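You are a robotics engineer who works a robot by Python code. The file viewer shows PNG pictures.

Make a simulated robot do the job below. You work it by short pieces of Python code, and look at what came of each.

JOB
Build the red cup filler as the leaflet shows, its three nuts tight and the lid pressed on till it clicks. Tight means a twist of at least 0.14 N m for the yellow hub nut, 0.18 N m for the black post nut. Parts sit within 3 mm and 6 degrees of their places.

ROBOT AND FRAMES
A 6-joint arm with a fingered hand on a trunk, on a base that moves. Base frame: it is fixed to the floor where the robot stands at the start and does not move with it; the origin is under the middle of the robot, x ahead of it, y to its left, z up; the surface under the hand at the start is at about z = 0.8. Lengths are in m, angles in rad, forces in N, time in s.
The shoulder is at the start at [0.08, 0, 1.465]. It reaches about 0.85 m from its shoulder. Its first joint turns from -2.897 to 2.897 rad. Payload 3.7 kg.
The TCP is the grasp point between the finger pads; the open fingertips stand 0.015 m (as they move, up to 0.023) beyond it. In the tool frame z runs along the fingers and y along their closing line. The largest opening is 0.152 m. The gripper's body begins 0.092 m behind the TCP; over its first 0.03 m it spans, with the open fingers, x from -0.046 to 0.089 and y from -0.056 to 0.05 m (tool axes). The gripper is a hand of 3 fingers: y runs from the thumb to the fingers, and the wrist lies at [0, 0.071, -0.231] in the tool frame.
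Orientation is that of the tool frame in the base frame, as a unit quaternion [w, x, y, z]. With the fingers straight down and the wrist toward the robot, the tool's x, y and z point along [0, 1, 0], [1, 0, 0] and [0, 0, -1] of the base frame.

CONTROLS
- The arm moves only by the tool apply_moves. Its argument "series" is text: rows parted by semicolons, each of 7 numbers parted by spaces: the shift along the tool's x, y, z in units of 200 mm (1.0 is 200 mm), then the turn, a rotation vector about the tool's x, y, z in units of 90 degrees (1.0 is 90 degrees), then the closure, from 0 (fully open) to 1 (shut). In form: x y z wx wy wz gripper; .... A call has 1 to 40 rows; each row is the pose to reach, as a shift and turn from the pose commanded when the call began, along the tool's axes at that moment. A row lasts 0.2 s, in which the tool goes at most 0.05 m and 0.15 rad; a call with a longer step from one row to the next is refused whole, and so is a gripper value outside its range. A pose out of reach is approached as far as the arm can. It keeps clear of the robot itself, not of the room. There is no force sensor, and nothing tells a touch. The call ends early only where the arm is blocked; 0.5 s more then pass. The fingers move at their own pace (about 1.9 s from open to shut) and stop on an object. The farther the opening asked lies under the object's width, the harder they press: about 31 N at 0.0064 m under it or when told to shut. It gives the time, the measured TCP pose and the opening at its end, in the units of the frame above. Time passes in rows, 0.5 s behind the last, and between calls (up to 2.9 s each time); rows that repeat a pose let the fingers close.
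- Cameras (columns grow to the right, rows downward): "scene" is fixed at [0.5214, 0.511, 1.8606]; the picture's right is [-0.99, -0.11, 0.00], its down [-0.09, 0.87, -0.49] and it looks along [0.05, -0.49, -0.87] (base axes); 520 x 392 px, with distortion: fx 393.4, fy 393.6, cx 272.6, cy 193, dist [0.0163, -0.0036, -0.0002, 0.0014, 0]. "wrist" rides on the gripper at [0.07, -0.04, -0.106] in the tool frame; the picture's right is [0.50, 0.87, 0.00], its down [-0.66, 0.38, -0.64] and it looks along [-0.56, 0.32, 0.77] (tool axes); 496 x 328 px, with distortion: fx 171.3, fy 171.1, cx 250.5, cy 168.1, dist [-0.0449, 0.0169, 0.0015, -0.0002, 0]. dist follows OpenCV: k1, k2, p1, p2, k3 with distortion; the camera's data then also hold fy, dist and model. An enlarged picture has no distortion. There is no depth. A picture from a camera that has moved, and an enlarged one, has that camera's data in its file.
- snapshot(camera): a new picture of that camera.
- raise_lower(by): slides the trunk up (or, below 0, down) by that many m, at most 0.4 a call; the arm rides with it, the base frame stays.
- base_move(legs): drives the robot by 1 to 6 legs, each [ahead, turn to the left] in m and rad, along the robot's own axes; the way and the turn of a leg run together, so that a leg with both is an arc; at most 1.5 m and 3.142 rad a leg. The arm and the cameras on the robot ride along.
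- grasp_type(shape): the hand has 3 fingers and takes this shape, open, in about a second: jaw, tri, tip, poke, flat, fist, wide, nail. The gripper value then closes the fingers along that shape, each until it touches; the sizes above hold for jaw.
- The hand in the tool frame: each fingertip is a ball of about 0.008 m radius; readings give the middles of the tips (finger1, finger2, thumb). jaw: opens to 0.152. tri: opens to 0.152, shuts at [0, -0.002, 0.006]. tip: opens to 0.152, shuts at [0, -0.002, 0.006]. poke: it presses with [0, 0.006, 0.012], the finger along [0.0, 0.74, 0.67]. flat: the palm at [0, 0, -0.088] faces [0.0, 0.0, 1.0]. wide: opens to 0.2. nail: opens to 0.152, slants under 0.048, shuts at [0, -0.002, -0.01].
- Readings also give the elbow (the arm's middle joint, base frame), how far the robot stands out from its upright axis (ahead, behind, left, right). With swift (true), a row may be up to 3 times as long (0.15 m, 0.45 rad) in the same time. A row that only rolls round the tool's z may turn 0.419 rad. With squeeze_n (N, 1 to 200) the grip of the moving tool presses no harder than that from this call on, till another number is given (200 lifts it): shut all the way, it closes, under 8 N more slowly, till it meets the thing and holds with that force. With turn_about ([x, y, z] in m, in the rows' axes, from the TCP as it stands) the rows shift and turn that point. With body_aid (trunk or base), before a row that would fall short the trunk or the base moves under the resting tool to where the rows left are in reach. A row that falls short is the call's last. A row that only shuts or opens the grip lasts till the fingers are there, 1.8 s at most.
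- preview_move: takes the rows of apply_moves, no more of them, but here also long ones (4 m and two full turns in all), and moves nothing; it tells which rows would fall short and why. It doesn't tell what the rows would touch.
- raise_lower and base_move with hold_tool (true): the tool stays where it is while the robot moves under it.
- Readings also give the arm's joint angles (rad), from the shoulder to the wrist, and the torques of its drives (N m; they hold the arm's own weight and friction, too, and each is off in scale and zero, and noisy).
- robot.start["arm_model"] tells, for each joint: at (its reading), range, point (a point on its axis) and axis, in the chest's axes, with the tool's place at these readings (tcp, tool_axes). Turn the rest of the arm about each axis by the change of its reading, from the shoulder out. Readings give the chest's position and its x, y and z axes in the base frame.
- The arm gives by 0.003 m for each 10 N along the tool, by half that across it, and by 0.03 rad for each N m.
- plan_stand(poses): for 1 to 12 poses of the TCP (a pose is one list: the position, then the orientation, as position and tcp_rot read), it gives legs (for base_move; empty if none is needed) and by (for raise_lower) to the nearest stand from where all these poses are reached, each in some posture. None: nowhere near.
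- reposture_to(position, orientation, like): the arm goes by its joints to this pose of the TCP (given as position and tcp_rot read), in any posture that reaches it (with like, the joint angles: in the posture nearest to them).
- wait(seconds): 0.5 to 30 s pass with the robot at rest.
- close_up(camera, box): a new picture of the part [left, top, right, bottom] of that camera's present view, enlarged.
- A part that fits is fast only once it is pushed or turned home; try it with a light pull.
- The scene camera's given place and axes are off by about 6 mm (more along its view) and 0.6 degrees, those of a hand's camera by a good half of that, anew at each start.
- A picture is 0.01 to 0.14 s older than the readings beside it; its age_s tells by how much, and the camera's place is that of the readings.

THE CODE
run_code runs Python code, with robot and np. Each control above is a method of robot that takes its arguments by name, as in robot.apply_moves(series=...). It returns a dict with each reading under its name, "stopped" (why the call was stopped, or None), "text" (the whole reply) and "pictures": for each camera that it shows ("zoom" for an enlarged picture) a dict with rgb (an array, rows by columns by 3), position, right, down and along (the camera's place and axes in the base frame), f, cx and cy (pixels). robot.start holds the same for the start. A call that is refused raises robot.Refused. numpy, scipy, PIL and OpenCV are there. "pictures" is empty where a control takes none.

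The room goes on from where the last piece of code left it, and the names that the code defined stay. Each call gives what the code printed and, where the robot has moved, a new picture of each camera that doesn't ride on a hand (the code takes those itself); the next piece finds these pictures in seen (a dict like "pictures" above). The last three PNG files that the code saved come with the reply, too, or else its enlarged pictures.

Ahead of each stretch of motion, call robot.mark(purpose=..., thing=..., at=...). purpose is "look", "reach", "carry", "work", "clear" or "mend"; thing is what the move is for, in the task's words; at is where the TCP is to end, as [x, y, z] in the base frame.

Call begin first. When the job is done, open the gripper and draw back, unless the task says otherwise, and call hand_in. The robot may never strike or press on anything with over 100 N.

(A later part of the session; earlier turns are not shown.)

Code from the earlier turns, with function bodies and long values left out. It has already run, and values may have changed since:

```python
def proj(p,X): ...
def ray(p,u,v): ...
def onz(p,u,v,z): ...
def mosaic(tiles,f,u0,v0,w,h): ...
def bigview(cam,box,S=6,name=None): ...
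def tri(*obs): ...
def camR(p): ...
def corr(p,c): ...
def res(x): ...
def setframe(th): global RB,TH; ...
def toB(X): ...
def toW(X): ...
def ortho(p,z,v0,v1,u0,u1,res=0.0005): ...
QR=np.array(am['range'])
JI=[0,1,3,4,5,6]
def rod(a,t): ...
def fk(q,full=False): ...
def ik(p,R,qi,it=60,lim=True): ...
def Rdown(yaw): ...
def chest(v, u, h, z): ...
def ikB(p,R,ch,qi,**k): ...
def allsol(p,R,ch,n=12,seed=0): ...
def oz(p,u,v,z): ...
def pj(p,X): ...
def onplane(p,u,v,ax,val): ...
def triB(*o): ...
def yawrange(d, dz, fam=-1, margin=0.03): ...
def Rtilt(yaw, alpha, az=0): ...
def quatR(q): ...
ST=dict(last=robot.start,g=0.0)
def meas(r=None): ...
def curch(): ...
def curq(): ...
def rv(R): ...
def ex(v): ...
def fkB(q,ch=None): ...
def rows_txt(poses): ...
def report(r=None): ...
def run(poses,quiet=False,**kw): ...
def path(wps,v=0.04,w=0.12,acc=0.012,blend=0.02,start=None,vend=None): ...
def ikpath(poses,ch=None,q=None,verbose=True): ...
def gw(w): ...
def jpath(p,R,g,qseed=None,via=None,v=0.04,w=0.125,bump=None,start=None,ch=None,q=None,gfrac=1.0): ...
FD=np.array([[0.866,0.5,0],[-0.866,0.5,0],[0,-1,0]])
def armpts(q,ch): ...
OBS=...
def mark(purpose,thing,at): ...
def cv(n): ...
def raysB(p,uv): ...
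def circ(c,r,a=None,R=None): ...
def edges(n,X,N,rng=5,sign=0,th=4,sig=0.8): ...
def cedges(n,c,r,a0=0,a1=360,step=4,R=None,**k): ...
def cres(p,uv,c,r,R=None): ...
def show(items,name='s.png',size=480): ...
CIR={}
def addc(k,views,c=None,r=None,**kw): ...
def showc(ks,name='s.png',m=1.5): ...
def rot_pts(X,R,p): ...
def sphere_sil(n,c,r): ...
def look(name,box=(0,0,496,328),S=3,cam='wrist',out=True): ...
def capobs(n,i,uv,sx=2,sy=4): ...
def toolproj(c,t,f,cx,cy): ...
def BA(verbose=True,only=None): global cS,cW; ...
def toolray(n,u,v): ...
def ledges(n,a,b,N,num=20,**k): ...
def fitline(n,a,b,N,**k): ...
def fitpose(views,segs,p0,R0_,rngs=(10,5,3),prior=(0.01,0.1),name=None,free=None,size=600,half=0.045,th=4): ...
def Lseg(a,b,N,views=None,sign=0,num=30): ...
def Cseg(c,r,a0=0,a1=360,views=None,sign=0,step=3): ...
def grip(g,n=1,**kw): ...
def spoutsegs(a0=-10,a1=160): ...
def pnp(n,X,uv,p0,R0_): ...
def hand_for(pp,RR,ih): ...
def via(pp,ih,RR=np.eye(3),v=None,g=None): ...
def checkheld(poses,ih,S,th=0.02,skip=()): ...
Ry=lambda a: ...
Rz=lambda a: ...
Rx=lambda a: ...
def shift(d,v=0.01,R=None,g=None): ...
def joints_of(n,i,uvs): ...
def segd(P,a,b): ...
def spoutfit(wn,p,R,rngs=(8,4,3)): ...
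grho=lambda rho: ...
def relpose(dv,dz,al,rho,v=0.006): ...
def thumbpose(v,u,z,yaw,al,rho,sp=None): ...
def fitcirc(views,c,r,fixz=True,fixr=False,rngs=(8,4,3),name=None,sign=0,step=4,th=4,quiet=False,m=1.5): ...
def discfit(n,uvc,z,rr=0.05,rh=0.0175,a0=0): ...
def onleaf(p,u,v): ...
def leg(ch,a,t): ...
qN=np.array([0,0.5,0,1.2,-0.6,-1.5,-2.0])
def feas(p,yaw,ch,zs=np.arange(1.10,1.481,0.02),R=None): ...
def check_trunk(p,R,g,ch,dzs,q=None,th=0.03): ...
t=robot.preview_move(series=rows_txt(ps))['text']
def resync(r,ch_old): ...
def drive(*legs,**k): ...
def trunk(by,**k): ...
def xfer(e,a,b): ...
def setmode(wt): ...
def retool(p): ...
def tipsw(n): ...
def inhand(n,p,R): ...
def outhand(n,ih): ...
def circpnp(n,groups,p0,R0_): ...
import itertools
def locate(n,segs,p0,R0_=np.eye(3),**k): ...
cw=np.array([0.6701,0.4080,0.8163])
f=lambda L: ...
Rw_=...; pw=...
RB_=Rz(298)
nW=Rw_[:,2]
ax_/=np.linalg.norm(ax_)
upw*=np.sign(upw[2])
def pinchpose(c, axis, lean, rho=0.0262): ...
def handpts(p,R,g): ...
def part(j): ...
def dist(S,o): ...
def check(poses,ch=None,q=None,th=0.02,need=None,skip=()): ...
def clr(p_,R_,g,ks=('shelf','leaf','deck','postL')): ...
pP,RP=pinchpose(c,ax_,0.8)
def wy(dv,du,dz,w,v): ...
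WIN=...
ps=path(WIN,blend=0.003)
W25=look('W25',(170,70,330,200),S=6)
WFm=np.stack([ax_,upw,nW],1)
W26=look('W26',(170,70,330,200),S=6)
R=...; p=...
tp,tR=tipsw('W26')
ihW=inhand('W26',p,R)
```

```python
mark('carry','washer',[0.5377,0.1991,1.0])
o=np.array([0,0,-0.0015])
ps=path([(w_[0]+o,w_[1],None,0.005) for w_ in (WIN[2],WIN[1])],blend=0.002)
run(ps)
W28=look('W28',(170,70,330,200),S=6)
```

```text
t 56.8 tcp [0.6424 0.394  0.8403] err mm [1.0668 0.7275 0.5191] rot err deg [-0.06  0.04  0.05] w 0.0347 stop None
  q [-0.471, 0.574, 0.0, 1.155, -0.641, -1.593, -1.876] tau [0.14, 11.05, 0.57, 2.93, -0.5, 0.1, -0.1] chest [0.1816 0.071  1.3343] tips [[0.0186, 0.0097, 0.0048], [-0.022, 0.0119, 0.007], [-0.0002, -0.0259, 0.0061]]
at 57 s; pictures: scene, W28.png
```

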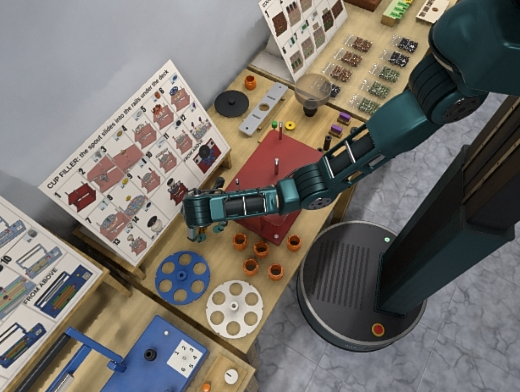

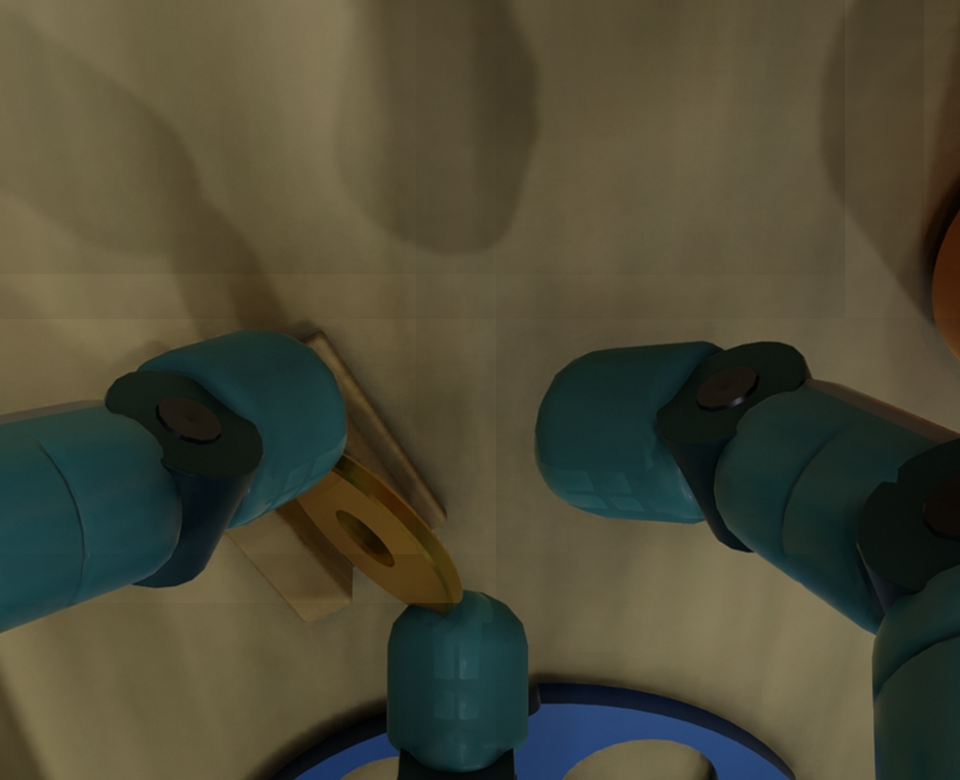

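```python
WH=[Cseg((0,0,0),0.0157,30,130),Cseg((0,0,0),0.0055)]
p,R=fitpose(['W28'],WH,*outhand('W28',ihW),rngs=(10,6,3),name='s.png',half=0.035,size=600,prior=(0.003,0.003,0.003,0.05,0.05,0.001))
ihW=inhand('W28',p,R);print(ihW[0],ihW[1][:,2])
PC=np.array([0.5377,0.1991,1.0188])
chTop=(np.r_[curch()[0][:2],1.478],curch()[1])
def level(ih,az):
    R=Rz(az)@ih[1].T;return R
for az in range(-90,91,15):
    RR=Rz(az);o=[]
    for z in (1.035,0.995):
        p_,R_=hand_for([PC[0],PC[1],z],RR,ihW);pl=chTop[1].T@(p_-chTop[0]);qi=qN.copy();qi[0]=-np.arctan2(pl[1],pl[0]-0.08)
        q,e=ikB(p_,R_,chTop,qi);m=min((q-QR[:,0])[JI].min(),(QR[:,1]-q)[JI].min());S=np.r_[handpts(p_,R_,ST['g']),armpts(q,chTop)]
        o.append((round(e,4),round(m,2),{k:round(dist(S,OBS[k]).min()*1000) for k in ('deck','postL','postR','postC')}))
    print(az,R_[:,2].round(2),q.round(2),o)
```

```text
fit [0.6548 0.3994 0.8319] rot deg [-21.95  45.67   1.  ] med res 0.1 n 137
[-0.0127 -0.0079  0.0071] [-0.6278 -0.3766 -0.6812]
-90 [ 0.33 -0.65 -0.68] [-0.73  0.34  0.    1.29 -1.01 -2.01 -0.37] [(np.float64(0.2437), np.float64(0.0), {'deck': 46, 'postL': 65, 'postR': 106, 'postC': 10}), (np.float64(0.2166), np.float64(0.0), {'deck': 6, 'postL': 44, 'postR': 106, 'postC': 4})]
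-75 [ 0.49 -0.55 -0.68] [-0.78  0.18  0.    1.46 -1.17 -2.01 -0.57] [(np.float64(0.1759), np.float64(0.0), {'deck': 46, 'postL': 64, 'postR': 101, 'postC': 10}), (np.float64(0.1584), np.float64(0.0), {'deck': 6, 'postL': 46, 'postR': 101, 'postC': 4})]
-60 [ 0.61 -0.4  -0.68] [-0.82  0.02  0.    1.63 -1.26 -2.01 -0.7 ] [(np.float64(0.1069), np.float64(0.0), {'deck': 46, 'postL': 67, 'postR': 96, 'postC': 10}), (np.float64(0.0934), np.float64(0.0), {'deck': 6, 'postL': 54, 'postR': 96, 'postC': 4})]
-45 [ 0.69 -0.23 -0.68] [-0.84 -0.15  0.    1.79 -1.29 -2.01 -0.78] [(np.float64(0.0365), np.float64(0.0), {'deck': 46, 'postL': 72, 'postR': 91, 'postC': 10}), (np.float64(0.0246), np.float64(0.0), {'deck': 6, 'postL': 65, 'postR': 91, 'postC': 4})]
-30 [ 0.73 -0.04 -0.68] [-0.86 -0.31  0.    1.93 -1.29 -1.84 -0.83] [(np.float64(0.0), np.float64(0.13), {'deck': 46, 'postL': 78, 'postR': 87, 'postC': 10}), (np.float64(0.0), np.float64(0.17), {'deck': 6, 'postL': 75, 'postR': 85, 'postC': 4})]
-15 [ 0.72  0.15 -0.68] [-0.78 -0.47  0.    2.03 -1.29 -1.5  -0.86] [(np.float64(0.0), np.float64(0.38), {'deck': 46, 'postL': 86, 'postR': 82, 'postC': 10}), (np.float64(0.0), np.float64(0.51), {'deck': 6, 'postL': 83, 'postR': 72, 'postC': 4})]
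0 [ 0.65  0.33 -0.68] [-0.46 -0.61  0.    2.09 -1.28 -0.92 -0.96] [(np.float64(0.0), np.float64(0.32), {'deck': 46, 'postL': 94, 'postR': 75, 'postC': 10}), (np.float64(0.0), np.float64(0.48), {'deck': 6, 'postL': 92, 'postR': 60, 'postC': 5})]
15 [ 0.55  0.49 -0.68] [ 0.19 -0.63  0.    2.1  -0.04 -0.18 -2.38] [(np.float64(0.0), np.float64(0.31), {'deck': 46, 'postL': 99, 'postR': 69, 'postC': 10}), (np.float64(0.0), np.float64(0.47), {'deck': 6, 'postL': 99, 'postR': 50, 'postC': 4})]
30 [ 0.4   0.61 -0.68] [ 0.74 -0.48  0.    2.06  1.17 -0.85 -3.  ] [(np.float64(0.1176), np.float64(0.0), {'deck': 46, 'postL': 105, 'postR': 66, 'postC': 10}), (np.float64(0.1579), np.float64(0.0), {'deck': 6, 'postL': 104, 'postR': 47, 'postC': 4})]
45 [ 0.23  0.69 -0.68] [ 0.81 -0.29  0.    1.95  1.23 -1.18 -3.  ] [(np.float64(0.1404), np.float64(0.0), {'deck': 46, 'postL': 105, 'postR': 51, 'postC': 10}), (np.float64(0.1729), np.float64(0.0), {'deck': 6, 'postL': 104, 'postR': 27, 'postC': 4})]
60 [ 0.04  0.73 -0.68] [ 0.78 -0.11  0.    1.79  1.26 -1.41 -3.  ] [(np.float64(0.1529), np.float64(0.0), {'deck': 46, 'postL': 100, 'postR': 40, 'postC': 10}), (np.float64(0.1846), np.float64(0.0), {'deck': 6, 'postL': 99, 'postR': 19, 'postC': 4})]
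75 [-0.15  0.72 -0.68] [ 0.71  0.07  0.    1.59  1.29 -1.59 -3.  ] [(np.float64(0.1676), np.float64(0.0), {'deck': 46, 'postL': 95, 'postR': 18, 'postC': 10}), (np.float64(0.201), np.float64(0.0), {'deck': 6, 'postL': 94, 'postR': -1, 'postC': 5})]
90 [-0.33  0.65 -0.68] [ 0.62  0.26  0.    1.33  1.29 -1.73 -3.  ] [(np.float64(0.1878), np.float64(0.0), {'deck': 46, 'postL': 90, 'postR': 9, 'postC': 10}), (np.float64(0.226), np.float64(0.0), {'deck': 6, 'postL': 90, 'postR': -5, 'postC': 5})]
at 57 s; pictures: s.png
```

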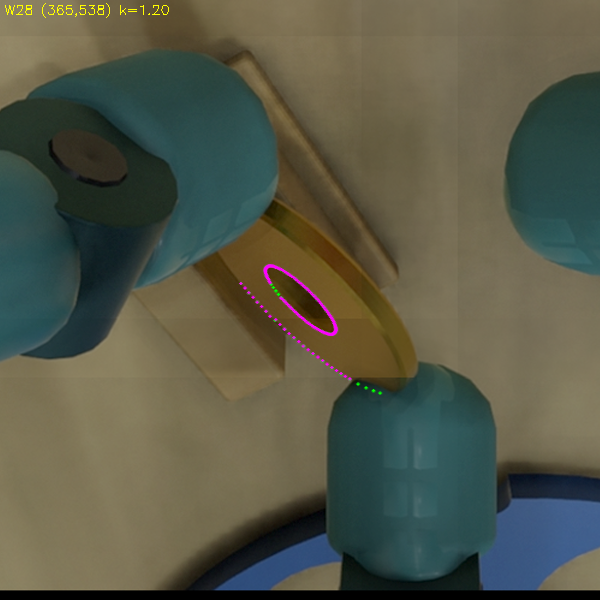

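```python
ps=path([(WIN[0][0]+o,WIN[0][1],None,0.006),(pP+[-0.014,0.006,0.036],WIN[0][1],None,0.01)],blend=0.003)
check(ps,th=0.012,need=0.001,skip=('bar1','bar2','washer'))
check_trunk(ps[-1][0],ps[-1][1],ST['g'],curch(),np.linspace(0,0.135,14),th=0.02)
run(ps)
for k in ('bar1','bar2','washer'): del OBS[k]
trunk(0.135)
pT,RT=hand_for([PC[0],PC[1],1.034],Rz(-15),ihW)
def slerp(Ra,Rb,t): return ex(t*rv(Rb@Ra.T))@Ra
ps=path([(np.array([0.56,0.385,1.03]),slerp(ST['R'],RT,0.3),None),(np.array([0.50,0.27,1.05]),slerp(ST['R'],RT,0.8),None),(pT+[-0.008,0.005,0.012],RT,None,0.02),(pT,RT,None,0.01)],blend=0.03,v=0.035,acc=0.008)
Q=check(ps,th=0.03,need=0.005);checkheld(ps,ihW,[[0,0,0,0.002]]+[[*x,0.003] for x in circ([0,0,0],0.014,np.arange(0,6.2,0.7))],th=0.03)
t=robot.preview_move(series=rows_txt(ps))['text'];print(t)
```

```text
Traceback (most recent call last):
  File "code93", line 2, in <module>
    ps=path([(WIN[0][0]+o,WIN[0][1],None,0.006),(pP+[-0.014,0.006,0.036],WIN[0][1],None,0.01)],blend=0.003)
              ~~~~~~~~~^~
TypeError: unsupported operand type(s) for +: 'float' and 'dict'
at 57 s; pictures: none, as the robot has not moved
```

```python
ps=path([(WIN[0][0],WIN[0][1],None,0.006),(pP+[-0.014,0.006,0.036],WIN[0][1],None,0.01)],blend=0.003)
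check(ps,th=0.012,need=0.001,skip=('bar1','bar2','washer'))
check_trunk(ps[-1][0],ps[-1][1],ST['g'],curch(),np.linspace(0,0.135,14),th=0.02)
run(ps)
for k in ('bar1','bar2','washer'): del OBS[k]
trunk(0.135)
pT,RT=hand_for([PC[0],PC[1],1.034],Rz(-15),ihW)
def slerp(Ra,Rb,t): return ex(t*rv(Rb@Ra.T))@Ra
ps=path([(np.array([0.56,0.385,1.03]),slerp(ST['R'],RT,0.3),None),(np.array([0.50,0.27,1.05]),slerp(ST['R'],RT,0.8),None),(pT+[-0.008,0.005,0.012],RT,None,0.02),(pT,RT,None,0.01)],blend=0.03,v=0.035,acc=0.008)
Q=check(ps,th=0.03);checkheld(ps,ihW,[[0,0,0,0.002]]+[[*x,0.003] for x in circ([0,0,0],0.014,np.arange(0,6.2,0.7))],th=0.03)
t=robot.preview_move(series=rows_txt(ps))['text'];print(t)
W29=look('W29',(170,70,330,200),S=6)
```

```text
rows 6 ik err 0.0 limit margin 0.342 max step 0.03 end q [-0.52  0.57  0.    1.24 -0.71 -1.67 -1.89]
  near: {'deck': (2.3, 1, 'cam'), 'leaf': (10.6, 3, 'fing'), 'shelf': (5.5, 0, 'fing')}
  trunk: {'leaf': (np.float64(0.015), np.float64(0.0), 'fing'), 'shelf': (np.float64(0.0133), np.float64(0.0), 'fing'), 'washer': (np.float64(0.0171), np.float64(0.0), 'fing')}
t 58.4 tcp [0.6373 0.401  0.8658] err mm [ 0.4111 -0.1824  0.5191] rot err deg [-0.11  0.31 -0.2 ] w 0.024 stop None
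  q [-0.522, 0.579, 0.0, 1.227, -0.71, -1.667, -1.888] tau [-0.2, 10.84, 0.28, 2.79, -0.54, 0.07, -0.13] chest [0.1815 0.071  1.3343] tips [[0.0177, 0.0114, 0.0064], [-0.0175, 0.0104, 0.0055], [-0.0001, -0.021, 0.0065]]
t 60.7 tcp [0.6371 0.4026 1.0002] err mm [ 0.2347  1.3888 -0.0809] rot err deg [-0.11  0.31 -0.2 ] w 0.024 stop None
  q [-0.52, 0.581, 0.0, 1.225, -0.71, -1.667, -1.888] tau [0.13, 11.58, 0.76, 2.9, -0.59, 0.14, -0.11] chest [0.1817 0.0711 1.4693] tips [[0.0177, 0.0114, 0.0064], [-0.0175, 0.0104, 0.0055], [-0.0001, -0.021, 0.0065]]
rows 15 ik err 1e-05 limit margin 0.18 max step 0.17 end q [-0.78 -0.48  0.    2.22 -1.28 -1.55 -1.03]
  near: {'postL': (26.8, 5, 'fing'), 'postC': (9.7, 14, 'fing')}
  held near: {'postC': (np.float64(13.0), 14)}
would fall short: row 14, 15 (row 14: the arm would meet the robot's body; short by 0.007 m and 0.0 rad; the last pose is in reach with the trunk moved by -0.1 m; with body_aid the robot looks for a place from which the rows are in reach)
fingertips at the last pose, as now bent (base frame): [[0.548, -0.039, 1.01], [0.573, -0.027, 1.033], [0.565, -0.062, 1.033]]
at 61 s; pictures: scene, W29.png
```

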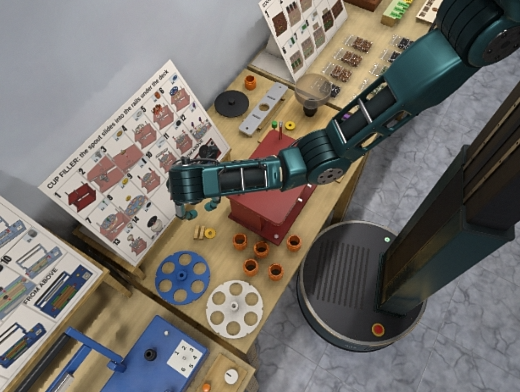

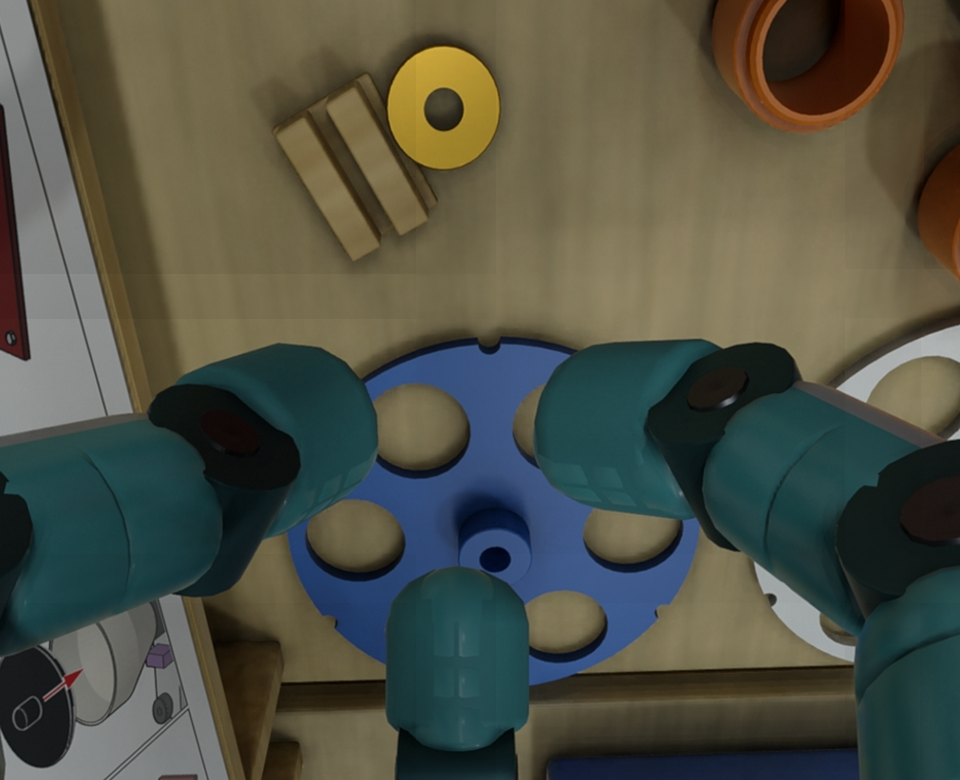

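```python
W29b=look('W29b',(210,72,262,118),S=16)
S29=look('S29',(188,218,222,248),S=16,cam='scene')
c0,_=triB((cv('W29'),444,109),(cv('S29'),(209.5-188)*16,(233-218)*16));print(c0,_)
c,r=fitcirc(['W29b','S29'],c0,0.0055,fixz=False,rngs=(14,6,3))
p,R=fitpose(['W29b','S29'],[Cseg((0,0,0),0.0157),Cseg((0,0,0),0.0055)],c,np.eye(3),rngs=(14,8,4,3),name='s.png',half=0.03,size=600,prior=(0.01,0.01,0.01,1,1,0.001))
print(((p-cw)@RB_*1000).round(1),R[:,2]@RB_)
```

```text
[0.6412 0.3931 0.8067] [0.6, 0.6]
circ [0.6408 0.393  0.8063] dia 11.12 res 0.52 n 134
fit [0.6408 0.3929 0.8062] rot deg [ 1.42 -0.92  0.  ] med res 0.6 n 316
[ -0.5 -32.9 -10.1] [ 0.0143 -0.0259  0.9996]
at 61 s; pictures: W29b.png, S29.png, s.png
```

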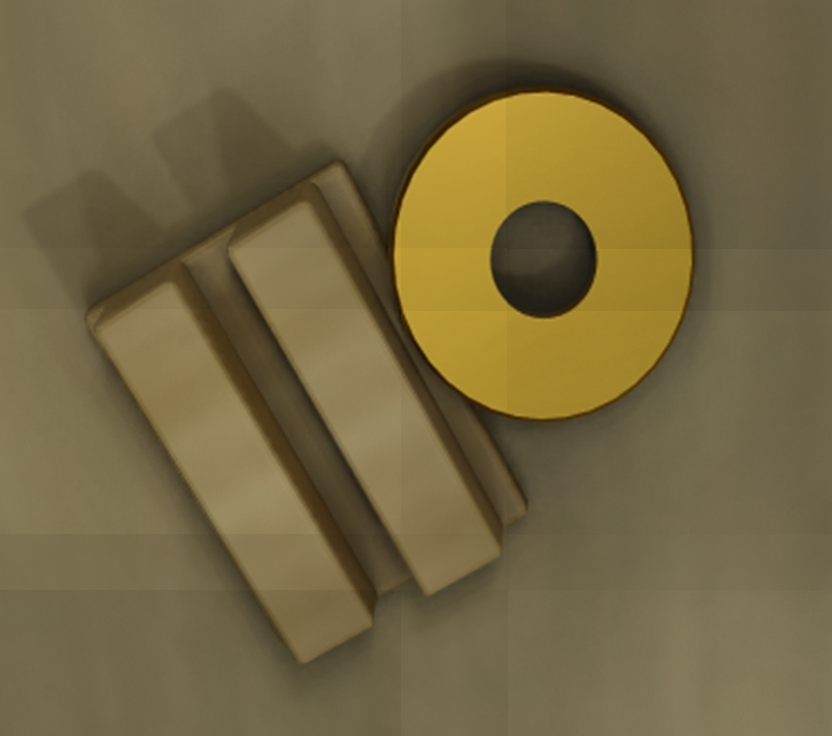

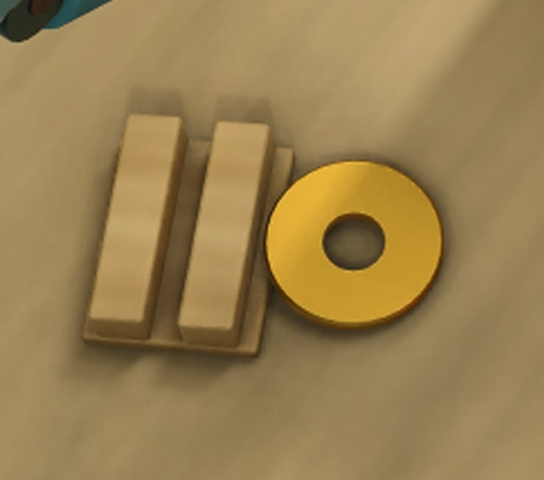

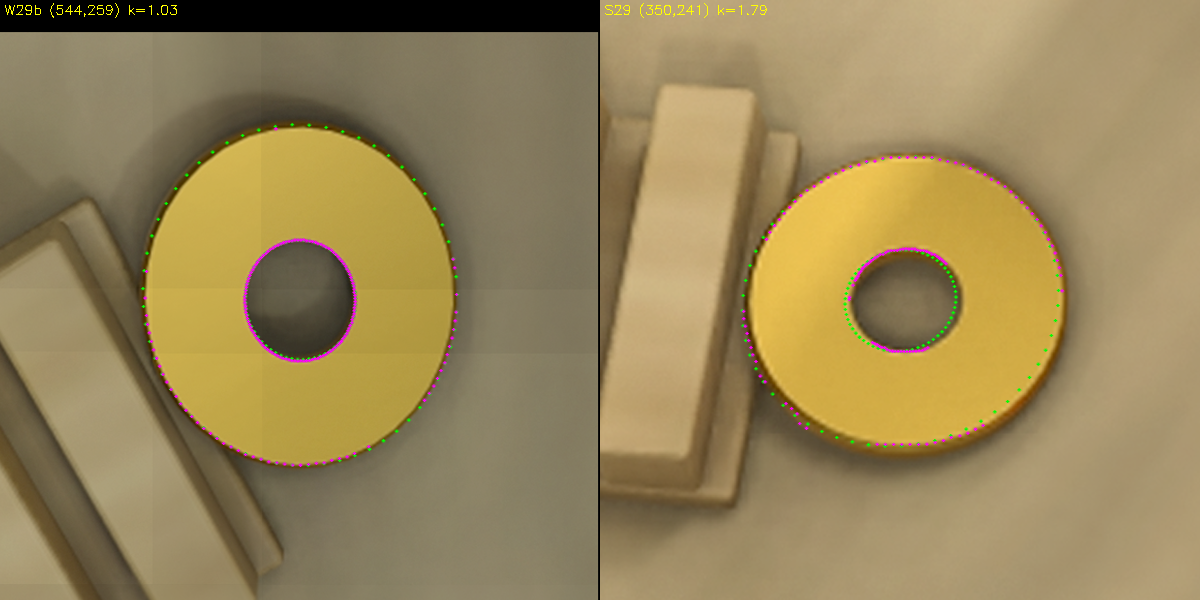

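```python
mark('mend','washer',[0.635,0.39,0.82])
cwt=p.copy()
print('open hand clear',check([(ST['p'],ST['R'],0.0)],th=0.05))
r=robot.grasp_type(shape='nail');ST['last']=r;ST['g']=0.0;report()
Rn=Rdown(150)
run(path([(np.array([0.628,0.393,0.99]),Rn,gw(0.044))]),quiet=True);grip(gw(0.044))
W30=look('W30',(110,70,400,230),S=5)
S30=look('S30',(165,165,235,235),S=10,cam='scene')
print(ST['last']['text'])
```

```text
rows 1 ik err 2e-05 limit margin 0.341 max step 0.01 end q [-0.52  0.57  0.    1.24 -0.71 -1.67 -1.89]
  near: {'deck': (49.0, 0, 'fing'), 'postL': (47.8, 0, 'fing'), 'leaf': (34.6, 0, 'fing')}
open hand clear [array([-0.5219,  0.5726,  0.    ,  1.2375, -0.7124, -1.6657, -1.8898])]
t 61.6 tcp [0.6374 0.4029 1.0007] err mm [0.5557 1.6476 0.4191] rot err deg [-0.11  0.31 -0.2 ] w 0.141 stop None
  q [-0.52, 0.581, 0.0, 1.225, -0.71, -1.667, -1.89] tau [0.08, 10.98, 0.01, 2.95, -0.59, 0.09, -0.16] chest [0.1817 0.0712 1.4693] tips [[0.0706, 0.0406, 0.0066], [-0.071, 0.0409, 0.0073], [0.0, -0.0799, 0.0081]]
t 63.2 tcp [0.6288 0.3951 0.9906] err mm [0.7839 2.1224 0.6   ] rot err deg [-0.16  0.01 -0.24] w 0.0614 stop None
  q [-0.511, 0.501, 0.0, 1.333, -0.682, -1.637, -1.908] tau [0.03, 10.35, 0.17, 3.32, -0.48, 0.22, -0.05] chest [0.1818 0.0713 1.4693] tips [[0.0277, 0.0158, -0.0067], [-0.028, 0.0157, -0.0081], [0.0001, -0.0453, 0.0052]]
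clock: 63.2
position: [0.7366, 0.0944, 0.9906]
tcp_rot: [-0.001, -0.3, 0.954, -0.001]
width: 0.0614
shape: nail
fingertips: [[0.0277, 0.0158, -0.0067], [-0.028, 0.0157, -0.0081], [0.0001, -0.0453, 0.0052]]
joint angles: [-0.511, 0.501, 0.0, 1.333, -0.682, -1.637, -1.908]
joint torques: [0.03, 10.35, 0.17, 3.32, -0.48, 0.22, -0.05]
elbow: [0.4527, 0.0534, 1.187]
joints allow a turn about the tool's z of: [0.698, -1.047]
trunk travel left (down, up): [-0.83, 0.01]
robot x, y, heading: [0.1954, -0.0116, -0.12]
stands out: [0.587, 0.268, 0.304, 0.304]
chest position: [0.1949, -0.0117, 1.4693]
chest axes: [[0.9925, -0.1219, -0.0001], [0.1219, 0.9925, -0.0001], [0.0001, 0.0001, 1.0]]
at 64 s; pictures: scene, W30.png, S30.png
```

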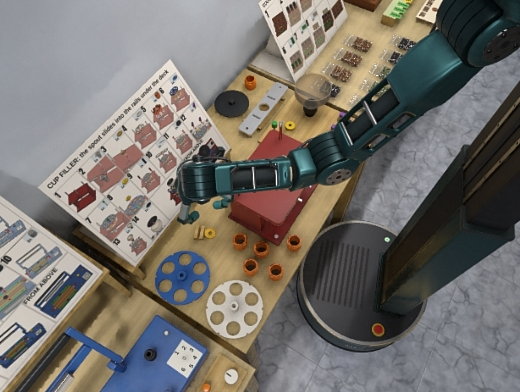

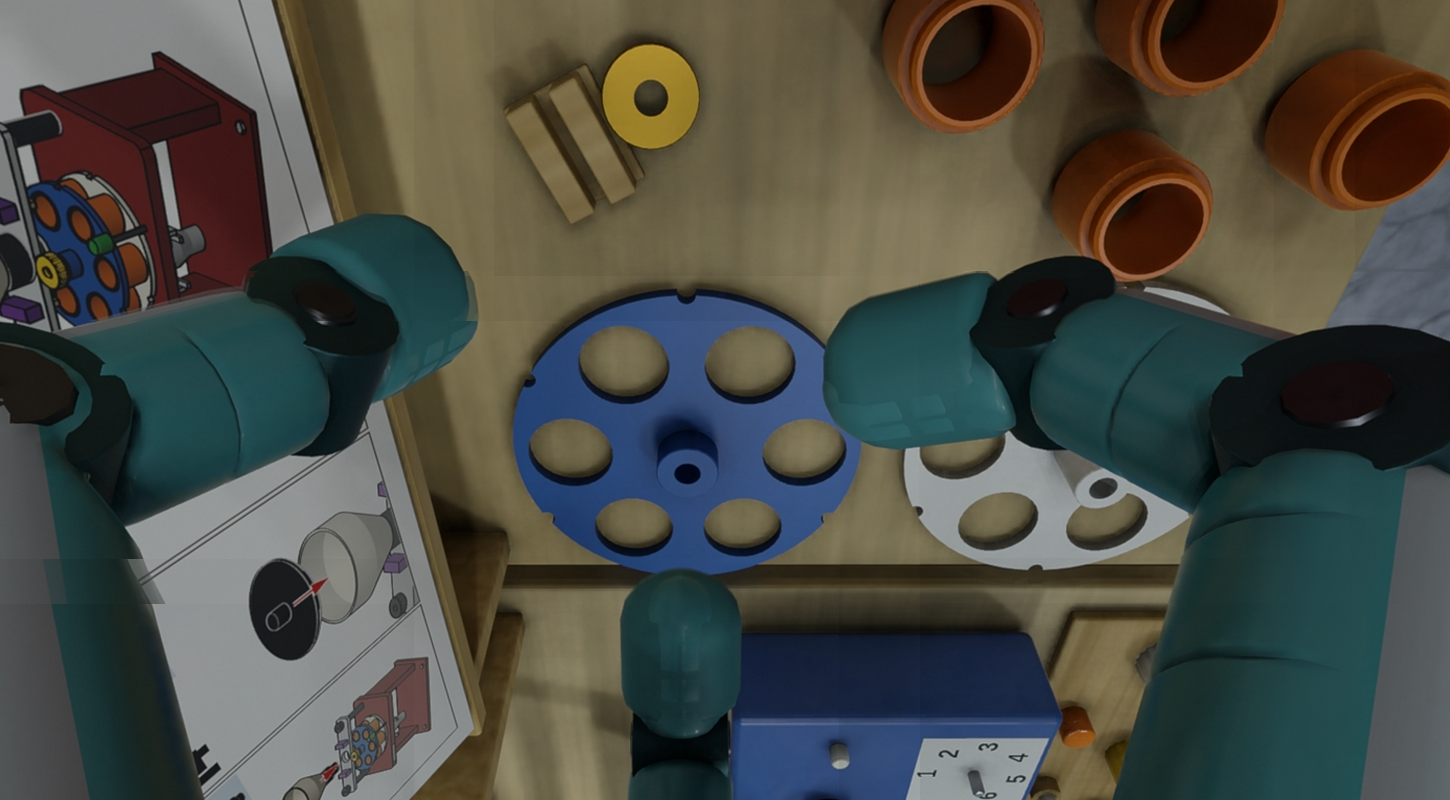

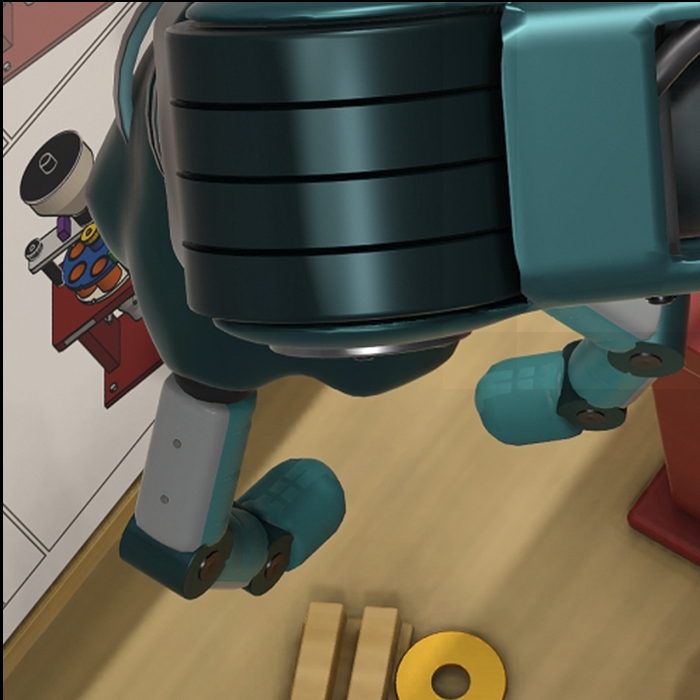

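```python
grip(gw(0.036))
W31=look('W31',(110,70,400,230),S=5)
```

```text
t 64.5 tcp [0.6288 0.3951 0.9906] err mm [0.7839 2.1224 0.6   ] rot err deg [-0.16  0.01 -0.24] w 0.0364 stop None
  q [-0.511, 0.501, 0.0, 1.333, -0.682, -1.637, -1.908] tau [0.65, 10.6, 0.24, 3.26, -0.56, 0.23, -0.12] chest [0.1817 0.0712 1.4693] tips [[0.0208, 0.012, -0.0107], [-0.0203, 0.0117, -0.0112], [-0.0005, -0.0274, -0.011]]
at 65 s; pictures: scene, W31.png
```

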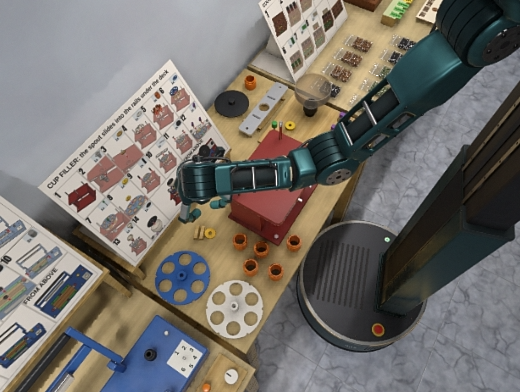

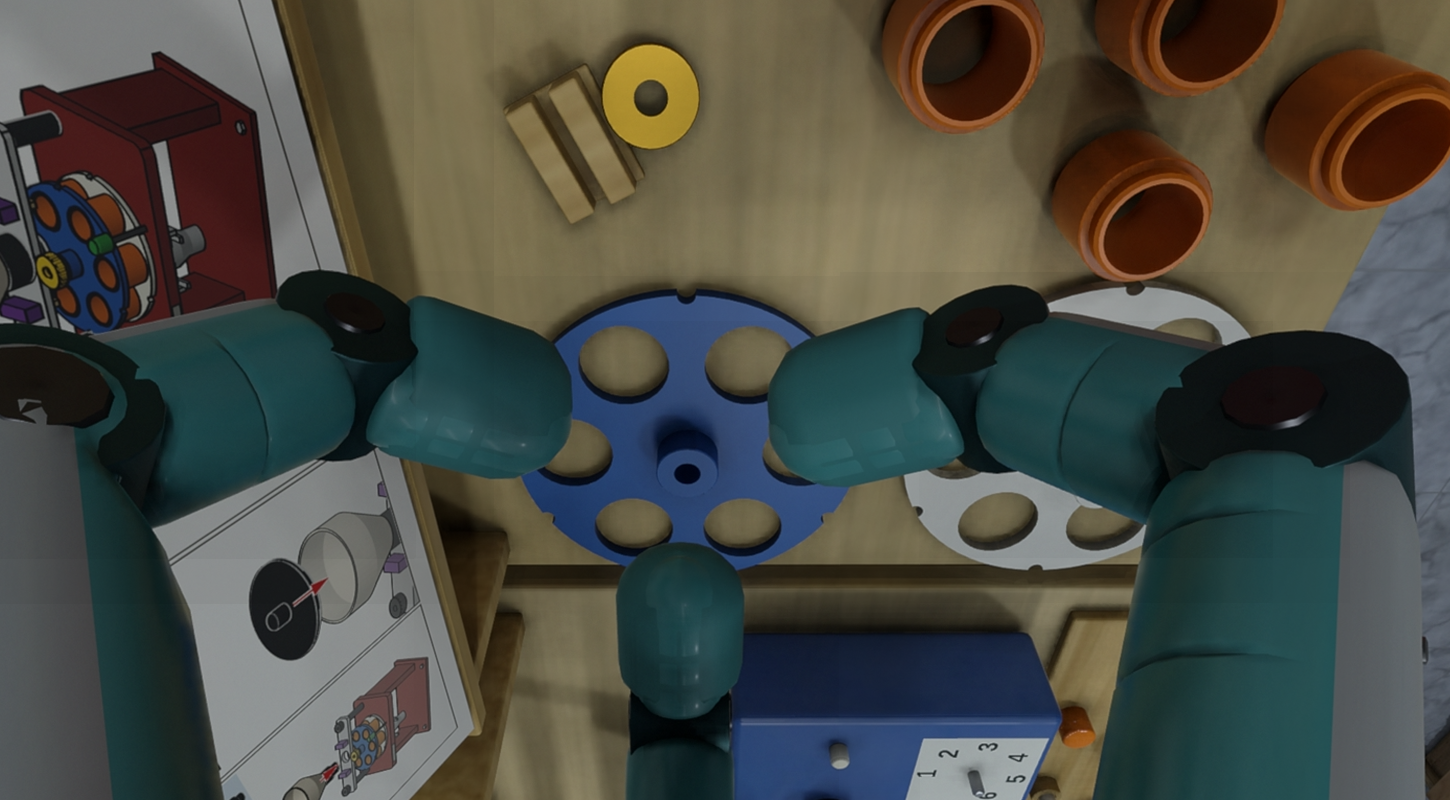

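```python
Jn=joints_of('W31',0,[(1273,397),(973,325)]);Jt=joints_of('W31',2,[(45,385),(354,312)])
SH=dict(s='nail')
_hp2=handpts
def handpts(p,R,g):
    S=_hp2(p,R,g)
    if SH['s']=='nail':
        F_=[];dr=0.004
        for i,d in enumerate(FD):
            J_=Jn if i<2 else Jt;e=FD[0] if i<2 else FD[2]
            ch_=[(0.0255+dr+(0.003 if i==2 else 0),-0.0105),(J_[1]@e+dr,J_[1][2]),(J_[0]@e+dr/2,J_[0][2]),(0.036,-0.092)]
            for (a,b),(c,e2) in zip(ch_[:-1],ch_[1:]):
                for s_ in (0,0.33,0.66): F_.append([*(p+R@(d*(a+(c-a)*s_)+[0,0,b+(e2-b)*s_])),0.0102 if b>-0.012 else 0.012])
        S[:27]=F_
    return S
OBS['bar1']=('r',np.array([0.6693,0.4087,0.809])+RB_@[0,-0.008,0],RB_,np.array([0.0197,0.0049,0.004]))
OBS['plate']=('r',np.array([0.6693,0.4087,0.8025]),RB_,np.array([0.0195,0.0165,0.002]))
OBS['blue']=('c',[0.630,0.535],0.074,0.8,0.805)
for k in range(5): OBS['cup%d'%(k+1)]=('c',CIR['cup%d'%(k+1)]['c'][:2],0.02,0.8,0.84)
pN=np.r_[cwt[:2],0.803]+RB_@[0,-0.005,0]
qU=np.array([-0.3,0.9,0,0.3,-0.1,-1.9,-0.1])
for yaw in (28,34):
  for zt_ in (1.30,1.32,1.33,1.34,1.35,1.36):
    c=(np.r_[curch()[0][:2],zt_],curch()[1]);o=[]
    for dz in (0,0.015):
        q,e=ikB(pN+[0,0,dz],Rdown(yaw),c,qU);o.append((round(e,4),q.round(2).tolist()))
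    print(yaw,zt_,o)
c=(np.r_[curch()[0][:2],1.33],curch()[1]);check([(pN,Rdown(28),0.73)],c,qU,th=0.03)
```

```text
W31 0 r,z 0.0633 -0.05
W31 0 r,z 0.0454 -0.0189
W31 2 r,z 0.0644 -0.0498
W31 2 r,z 0.0484 -0.0192
28 1.3 [(np.float64(0.0024), [-0.33, 0.9, 0.0, 0.5, 0.11, -2.01, 0.17]), (np.float64(0.022), [-0.33, 0.95, 0.0, 0.43, 0.11, -2.01, 0.17])]
28 1.32 [(np.float64(0.0144), [-0.33, 0.9, 0.0, 0.43, 0.1, -2.01, 0.16]), (np.float64(0.0335), [-0.33, 0.97, 0.0, 0.33, 0.11, -1.99, 0.16])]
28 1.33 [(np.float64(0.0195), [-0.33, 0.89, 0.0, 0.43, 0.1, -2.01, 0.16]), (np.float64(0.0126), [-0.33, 0.91, 0.0, 0.43, 0.1, -2.01, 0.16])]
28 1.34 [(np.float64(0.0245), [-0.33, 0.87, 0.0, 0.43, 0.1, -2.0, 0.16]), (np.float64(0.0168), [-0.33, 0.89, 0.0, 0.43, 0.1, -2.01, 0.16])]
28 1.35 [(np.float64(0.0294), [-0.33, 0.86, 0.0, 0.43, 0.1, -1.98, 0.15]), (np.float64(0.0222), [-0.33, 0.88, 0.0, 0.43, 0.1, -2.0, 0.16])]
28 1.36 [(np.float64(0.0343), [-0.33, 0.85, 0.0, 0.43, 0.1, -1.97, 0.15]), (np.float64(0.0269), [-0.33, 0.87, 0.0, 0.43, 0.1, -1.99, 0.15])]
34 1.3 [(np.float64(0.0028), [-0.34, 0.99, 0.0, 0.29, 0.04, -1.97, 0.06]), (np.float64(0.0196), [-0.34, 0.97, 0.0, 0.41, 0.04, -2.01, 0.07])]
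34 1.32 [(np.float64(0.0146), [-0.34, 0.9, 0.0, 0.43, 0.04, -2.01, 0.06]), (np.float64(0.0636), [-0.34, 1.0, 0.0, 0.28, 0.04, -1.97, 0.06])]
34 1.33 [(np.float64(0.0195), [-0.34, 0.89, 0.0, 0.43, 0.04, -2.01, 0.06]), (np.float64(0.0128), [-0.34, 0.91, 0.0, 0.43, 0.04, -2.01, 0.06])]
34 1.34 [(np.float64(0.0252), [-0.34, 0.87, 0.0, 0.43, 0.04, -2.0, 0.06]), (np.float64(0.0168), [-0.34, 0.89, 0.0, 0.43, 0.04, -2.01, 0.06])]
34 1.35 [(np.float64(0.03), [-0.34, 0.86, 0.0, 0.43, 0.04, -1.99, 0.06]), (np.float64(0.0225), [-0.34, 0.88, 0.0, 0.43, 0.04, -2.01, 0.06])]
34 1.36 [(np.float64(0.0349), [-0.34, 0.85, 0.0, 0.43, 0.04, -1.97, 0.06]), (np.float64(0.0276), [-0.34, 0.87, 0.0, 0.43, 0.04, -2.0, 0.06])]
rows 1 ik err 0.01952 limit margin 0.0 max step 0.26 end q [-0.33  0.89  0.    0.43  0.1  -2.01  0.16]
  near: {'table': (2.8, 0, 'fing'), 'deck': (19.3, 0, 'palm'), 'legL': (27.6, 0, 'palm'), 'postL': (8.3, 0, 'arm'), 'cup5': (3.7, 0, 'fing'), 'leaf': (24.7, 0, 'palm'), 'shelf': (19.5, 0, 'fing'), 'bar1': (1.1, 0, 'fing'), 'plate': (2.1, 0, 'fing'), 'blue': (15.2, 0, 'fing')}
at 65 s; pictures: none, as the robot has not moved
```

```python
ks=[k for k in OBS if k not in ('table','tray','wall','hopper','pin','sp1','sp2','cup6','railL','railR','legR','postR')]
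OBS['legL']=('b',[0.465,0.295,0.8],[0.618,0.317,0.94]);OBS['baseplate']=('b',[0.4525,0.074,0.8],[0.628,0.325,0.807]);OBS['white']=('c',[0.4628,0.5314],0.074,0.8,0.806)
res=[]
for v in np.arange(0.60,0.646,0.005):
  for u in np.arange(0.39,0.44,0.005):
    for yaw in range(115,185,5):
        m=1
        for z in (0.802,0.815,0.83,0.845,0.86):
            S=handpts(np.array([v,u,z]),Rdown(yaw),0.73)
            for k in ('deck','legL','cup5','cup4','shelf','leaf','bar1','plate','blue'):
                m=min(m,dist(S,OBS[k]).min())
                if m<0: break
            if m<0: break
        res.append((round(m*1000,1),round(v,3),round(u,3),yaw,round(np.hypot(v-cwt[0],u-cwt[1])*1000)))
res.sort(reverse=True);print([tuple(map(float,r)) for r in res[:25]])
print([tuple(map(float,r)) for r in res if r[4]<=20][:8])
```

```text
[(4.9, 0.63, 0.42, 115.0, 29.0), (4.4, 0.625, 0.42, 115.0, 31.0), (4.2, 0.62, 0.42, 115.0, 34.0), (4.0, 0.63, 0.42, 120.0, 29.0), (4.0, 0.615, 0.42, 115.0, 37.0), (3.9, 0.625, 0.42, 120.0, 31.0), (3.9, 0.61, 0.42, 115.0, 41.0), (3.9, 0.605, 0.42, 115.0, 45.0), (3.9, 0.6, 0.42, 115.0, 49.0), (3.7, 0.62, 0.42, 120.0, 34.0), (3.6, 0.615, 0.42, 120.0, 37.0), (3.6, 0.6, 0.42, 120.0, 49.0), (3.5, 0.63, 0.425, 115.0, 34.0), (3.5, 0.61, 0.42, 120.0, 41.0), (3.5, 0.605, 0.42, 120.0, 45.0), (3.3, 0.635, 0.415, 115.0, 23.0), (3.3, 0.63, 0.415, 115.0, 25.0), (3.3, 0.625, 0.415, 115.0, 27.0), (3.3, 0.62, 0.415, 115.0, 30.0), (3.3, 0.615, 0.415, 115.0, 34.0), (3.3, 0.61, 0.415, 115.0, 38.0), (3.3, 0.605, 0.415, 115.0, 42.0), (3.3, 0.6, 0.415, 115.0, 46.0), (2.8, 0.625, 0.425, 115.0, 36.0), (2.7, 0.635, 0.42, 115.0, 28.0)]
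[(-0.0, 0.64, 0.39, 125.0, 3.0), (-0.0, 0.635, 0.39, 125.0, 6.0), (-0.0, 0.63, 0.39, 125.0, 11.0), (-0.0, 0.625, 0.39, 125.0, 16.0), (-0.1, 0.645, 0.39, 130.0, 5.0), (-0.1, 0.64, 0.41, 120.0, 17.0), (-0.1, 0.635, 0.41, 120.0, 18.0), (-0.1, 0.63, 0.41, 120.0, 20.0)]
at 65 s; pictures: none, as the robot has not moved
```

```python
res=[]
for v in np.arange(0.57,0.631,0.01):
  for u in np.arange(0.415,0.456,0.005):
    for yaw in range(115,160,7):
        m=1
        for z in (0.802,0.82,0.84):
            S=handpts(np.array([v,u,z]),Rdown(yaw),0.73)
            for k in ('deck','legL','cup5','cup4','cup3','shelf','bar1','plate','blue','white'): m=min(m,dist(S,OBS[k]).min())
        res.append((round(m*1000,1),round(v,3),round(u,3),yaw))
res.sort(reverse=True)
for r_ in res[:12]: print(tuple(map(float,r_)),[x[0] for x in feas([r_[1],r_[2],0.802],r_[3],curch(),zs=np.arange(1.26,1.42,0.02))])
```

```text
(5.2, 0.57, 0.44, 157.0) [1.26, 1.28, 1.3, 1.32, 1.34, 1.36, 1.38, 1.4]
(4.9, 0.63, 0.42, 115.0) [1.26, 1.28, 1.3, 1.32, 1.34]
(4.5, 0.57, 0.435, 150.0) [1.26, 1.28, 1.3, 1.32, 1.34, 1.36, 1.38, 1.4]
(4.3, 0.58, 0.42, 115.0) [1.3, 1.32, 1.34, 1.36, 1.38]
(4.3, 0.57, 0.445, 157.0) [1.26, 1.28, 1.3, 1.32, 1.34, 1.36, 1.38, 1.4]
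(4.3, 0.57, 0.43, 150.0) [1.26, 1.28, 1.3, 1.32, 1.34, 1.36, 1.38, 1.4]
(4.2, 0.62, 0.42, 115.0) [1.26, 1.28, 1.3, 1.32, 1.34, 1.36]
(4.0, 0.59, 0.42, 115.0) [1.3, 1.32, 1.34, 1.36, 1.38]
(4.0, 0.57, 0.44, 150.0) [1.26, 1.28, 1.3, 1.32, 1.34, 1.36, 1.38, 1.4]
(4.0, 0.57, 0.435, 157.0) [1.26, 1.28, 1.3, 1.32, 1.34, 1.36, 1.38, 1.4]
(3.9, 0.61, 0.42, 115.0) [1.28, 1.3, 1.32, 1.34, 1.36]
(3.9, 0.6, 0.42, 115.0) [1.28, 1.3, 1.32, 1.34, 1.36]
at 65 s; pictures: none, as the robot has not moved
```

```python
SH['s']='jaw';gD=grho(0.06)
RD=Rtilt(120,15,120);print(RD[:,2])
def thumbat(x,rho=0.06,zt=0.006): return np.array(x)-RD@(rho*FD[2]+[0,0,zt])
tgt=np.array([0.605,0.420])
pH=thumbat([cwt[0],cwt[1],0.834]);dzT=-0.135;cT=(curch()[0]+[0,0,dzT],curch()[1])
ps=path([(pH-[0,0,dzT],RD,gD)]);Q=check(ps,th=0.02,need=0.005)
check_trunk(pH,RD,gD,cT,np.linspace(0,0.135,14),Q[-1],th=0.02)
ps2=path([(thumbat([cwt[0],cwt[1],0.808]),RD,gD,0.006),(thumbat([*tgt,0.808]),RD,gD,0.01)],start=(pH,RD,gD),blend=0);check(ps2,cT,Q[-1],th=0.02)
SH['s']='nail';check([(np.r_[tgt,z],Rdown(117),0.73) for z in (0.84,0.82,0.802)],cT,Q[-1],th=0.02);SH['s']='jaw'
```

```text
[-0.1294  0.2241 -0.9659]
rows 8 ik err 0.0 limit margin 0.159 max step 0.1 end q [-0.48  0.65  0.    1.1  -0.44 -1.85 -1.41]
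  near: {}
  trunk: {'deck': (np.float64(0.0033), np.float64(0.0), 'arm'), 'legL': (np.float64(0.016), np.float64(0.0), 'arm'), 'postL': (np.float64(0.0184), np.float64(0.062), 'arm'), 'bar1': (np.float64(0.0185), np.float64(0.0), 'fing')}
rows 10 ik err 0.0 limit margin 0.177 max step 0.02 end q [-0.57  0.63  0.    1.04 -0.42 -1.81 -1.29]
  near: {'table': (-2.7, 4, 'fing'), 'deck': (1.3, 0, 'cam'), 'legL': (9.1, 2, 'cam'), 'postL': (18.4, 0, 'cam'), 'bar1': (9.4, 3, 'fing'), 'plate': (6.7, 4, 'fing'), 'blue': (16.8, 4, 'fing'), 'white': (16.8, 9, 'fing')}
rows 3 ik err 1e-05 limit margin 0.111 max step 0.23 end q [-0.58  0.68  0.    0.8  -0.64 -1.76 -1.19]
  near: {'table': (1.8, 2, 'fing'), 'deck': (6.6, 1, 'cam'), 'legL': (14.4, 1, 'cam'), 'cup5': (17.2, 2, 'fing'), 'blue': (3.9, 2, 'fing')}
at 65 s; pictures: none, as the robot has not moved
```

```python
OBS['bhub']=('c',[0.630,0.535],0.0127,0.8,0.82);OBS['whub']=('c',[0.4628,0.5314],0.011,0.8,0.834)
res=[]
for yaw,rho,lean,da in itertools.product((105,110,115,120,125),(0.06,0.068,0.076,0.083),(10,13,16),(-20,0,20,35)):
    RD=Rtilt(yaw,lean,yaw+da);m=1
    for t in (0,0.33,0.66,1):
        S=handpts(thumbat([*(cwt[:2]*(1-t)+tgt*t),0.808],rho),RD,grho(rho))
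        for k in ('deck','legL','postL','cup5','cup4','shelf','bar1','bhub','whub','blue','white'): m=min(m,dist(S,OBS[k]).min())
    res.append((round(m*1000,1),yaw,rho,lean,da))
res.sort(reverse=True)
for r_ in res[:10]:
    RD=Rtilt(r_[1],r_[3],r_[1]+r_[4]);print(tuple(map(float,r_)),feas(thumbat([cwt[0],cwt[1],0.834],r_[2]),0,cT,zs=[1.334],R=RD),feas(thumbat([*tgt,0.808],r_[2]),0,cT,zs=[1.334],R=RD))
```

```text
(10.0, 105.0, 0.083, 16.0, -20.0) [(1.33, 0.11)] [(1.33, 0.16)]
(10.0, 105.0, 0.083, 13.0, -20.0) [(1.33, 0.12)] [(1.33, 0.17)]
(10.0, 105.0, 0.076, 16.0, -20.0) [(1.33, 0.11)] [(1.33, 0.15)]
(10.0, 105.0, 0.068, 16.0, -20.0) [(1.33, 0.11)] [(1.33, 0.15)]
(9.9, 105.0, 0.083, 16.0, 0.0) [(1.33, 0.12)] [(1.33, 0.17)]
(9.9, 105.0, 0.083, 13.0, 0.0) [(1.33, 0.13)] [(1.33, 0.2)]
(9.9, 105.0, 0.076, 16.0, 0.0) [(1.33, 0.11)] [(1.33, 0.16)]
(9.8, 110.0, 0.083, 16.0, 0.0) [(1.33, 0.12)] [(1.33, 0.17)]
(9.8, 110.0, 0.083, 16.0, -20.0) [(1.33, 0.12)] [(1.33, 0.17)]
(9.8, 110.0, 0.083, 13.0, -20.0) [(1.33, 0.13)] [(1.33, 0.18)]
at 65 s; pictures: none, as the robot has not moved
```

```python
RD=Rtilt(110,16,110);gD=0.04
pH=thumbat([cwt[0],cwt[1],0.832],0.078,0.0075)
ps=path([(pH-[0,0,dzT],RD,gD)]);Q=check(ps,th=0.02,need=0.005)
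check_trunk(pH,RD,gD,cT,np.linspace(0,0.135,14),Q[-1],th=0.02)
mark('mend','washer',pH)
run(ps,quiet=True);trunk(dzT)
W32=look('W32',(60,30,330,220),S=4)
tp,tR=tipsw('W32');th_=tp+tR@W32['tips'][2];print('thumb',th_)
```

```text
rows 9 ik err 0.0 limit margin 0.123 max step 0.11 end q [-0.49  0.71  0.    1.   -0.39 -1.88 -1.21]
  near: {}
  trunk: {'bar1': (np.float64(0.0181), np.float64(0.0), 'fing')}
t 69.0 tcp [0.6162 0.4615 0.862 ] err mm [0.386  0.0387 0.7908] rot err deg [-0.16  0.05 -0.  ] w 0.1465 stop None
  q [-0.494, 0.721, 0.0, 0.991, -0.396, -1.885, -1.208] tau [0.1, 12.34, 0.24, 2.76, -0.25, -0.06, -0.02] chest [0.1811 0.0709 1.3348] tips [[0.0715, 0.041, 0.006], [-0.0713, 0.0413, 0.0058], [-0.0008, -0.0807, 0.0064]]
thumb [0.6426 0.3906 0.8336]
at 69 s; pictures: scene, W32.png
```

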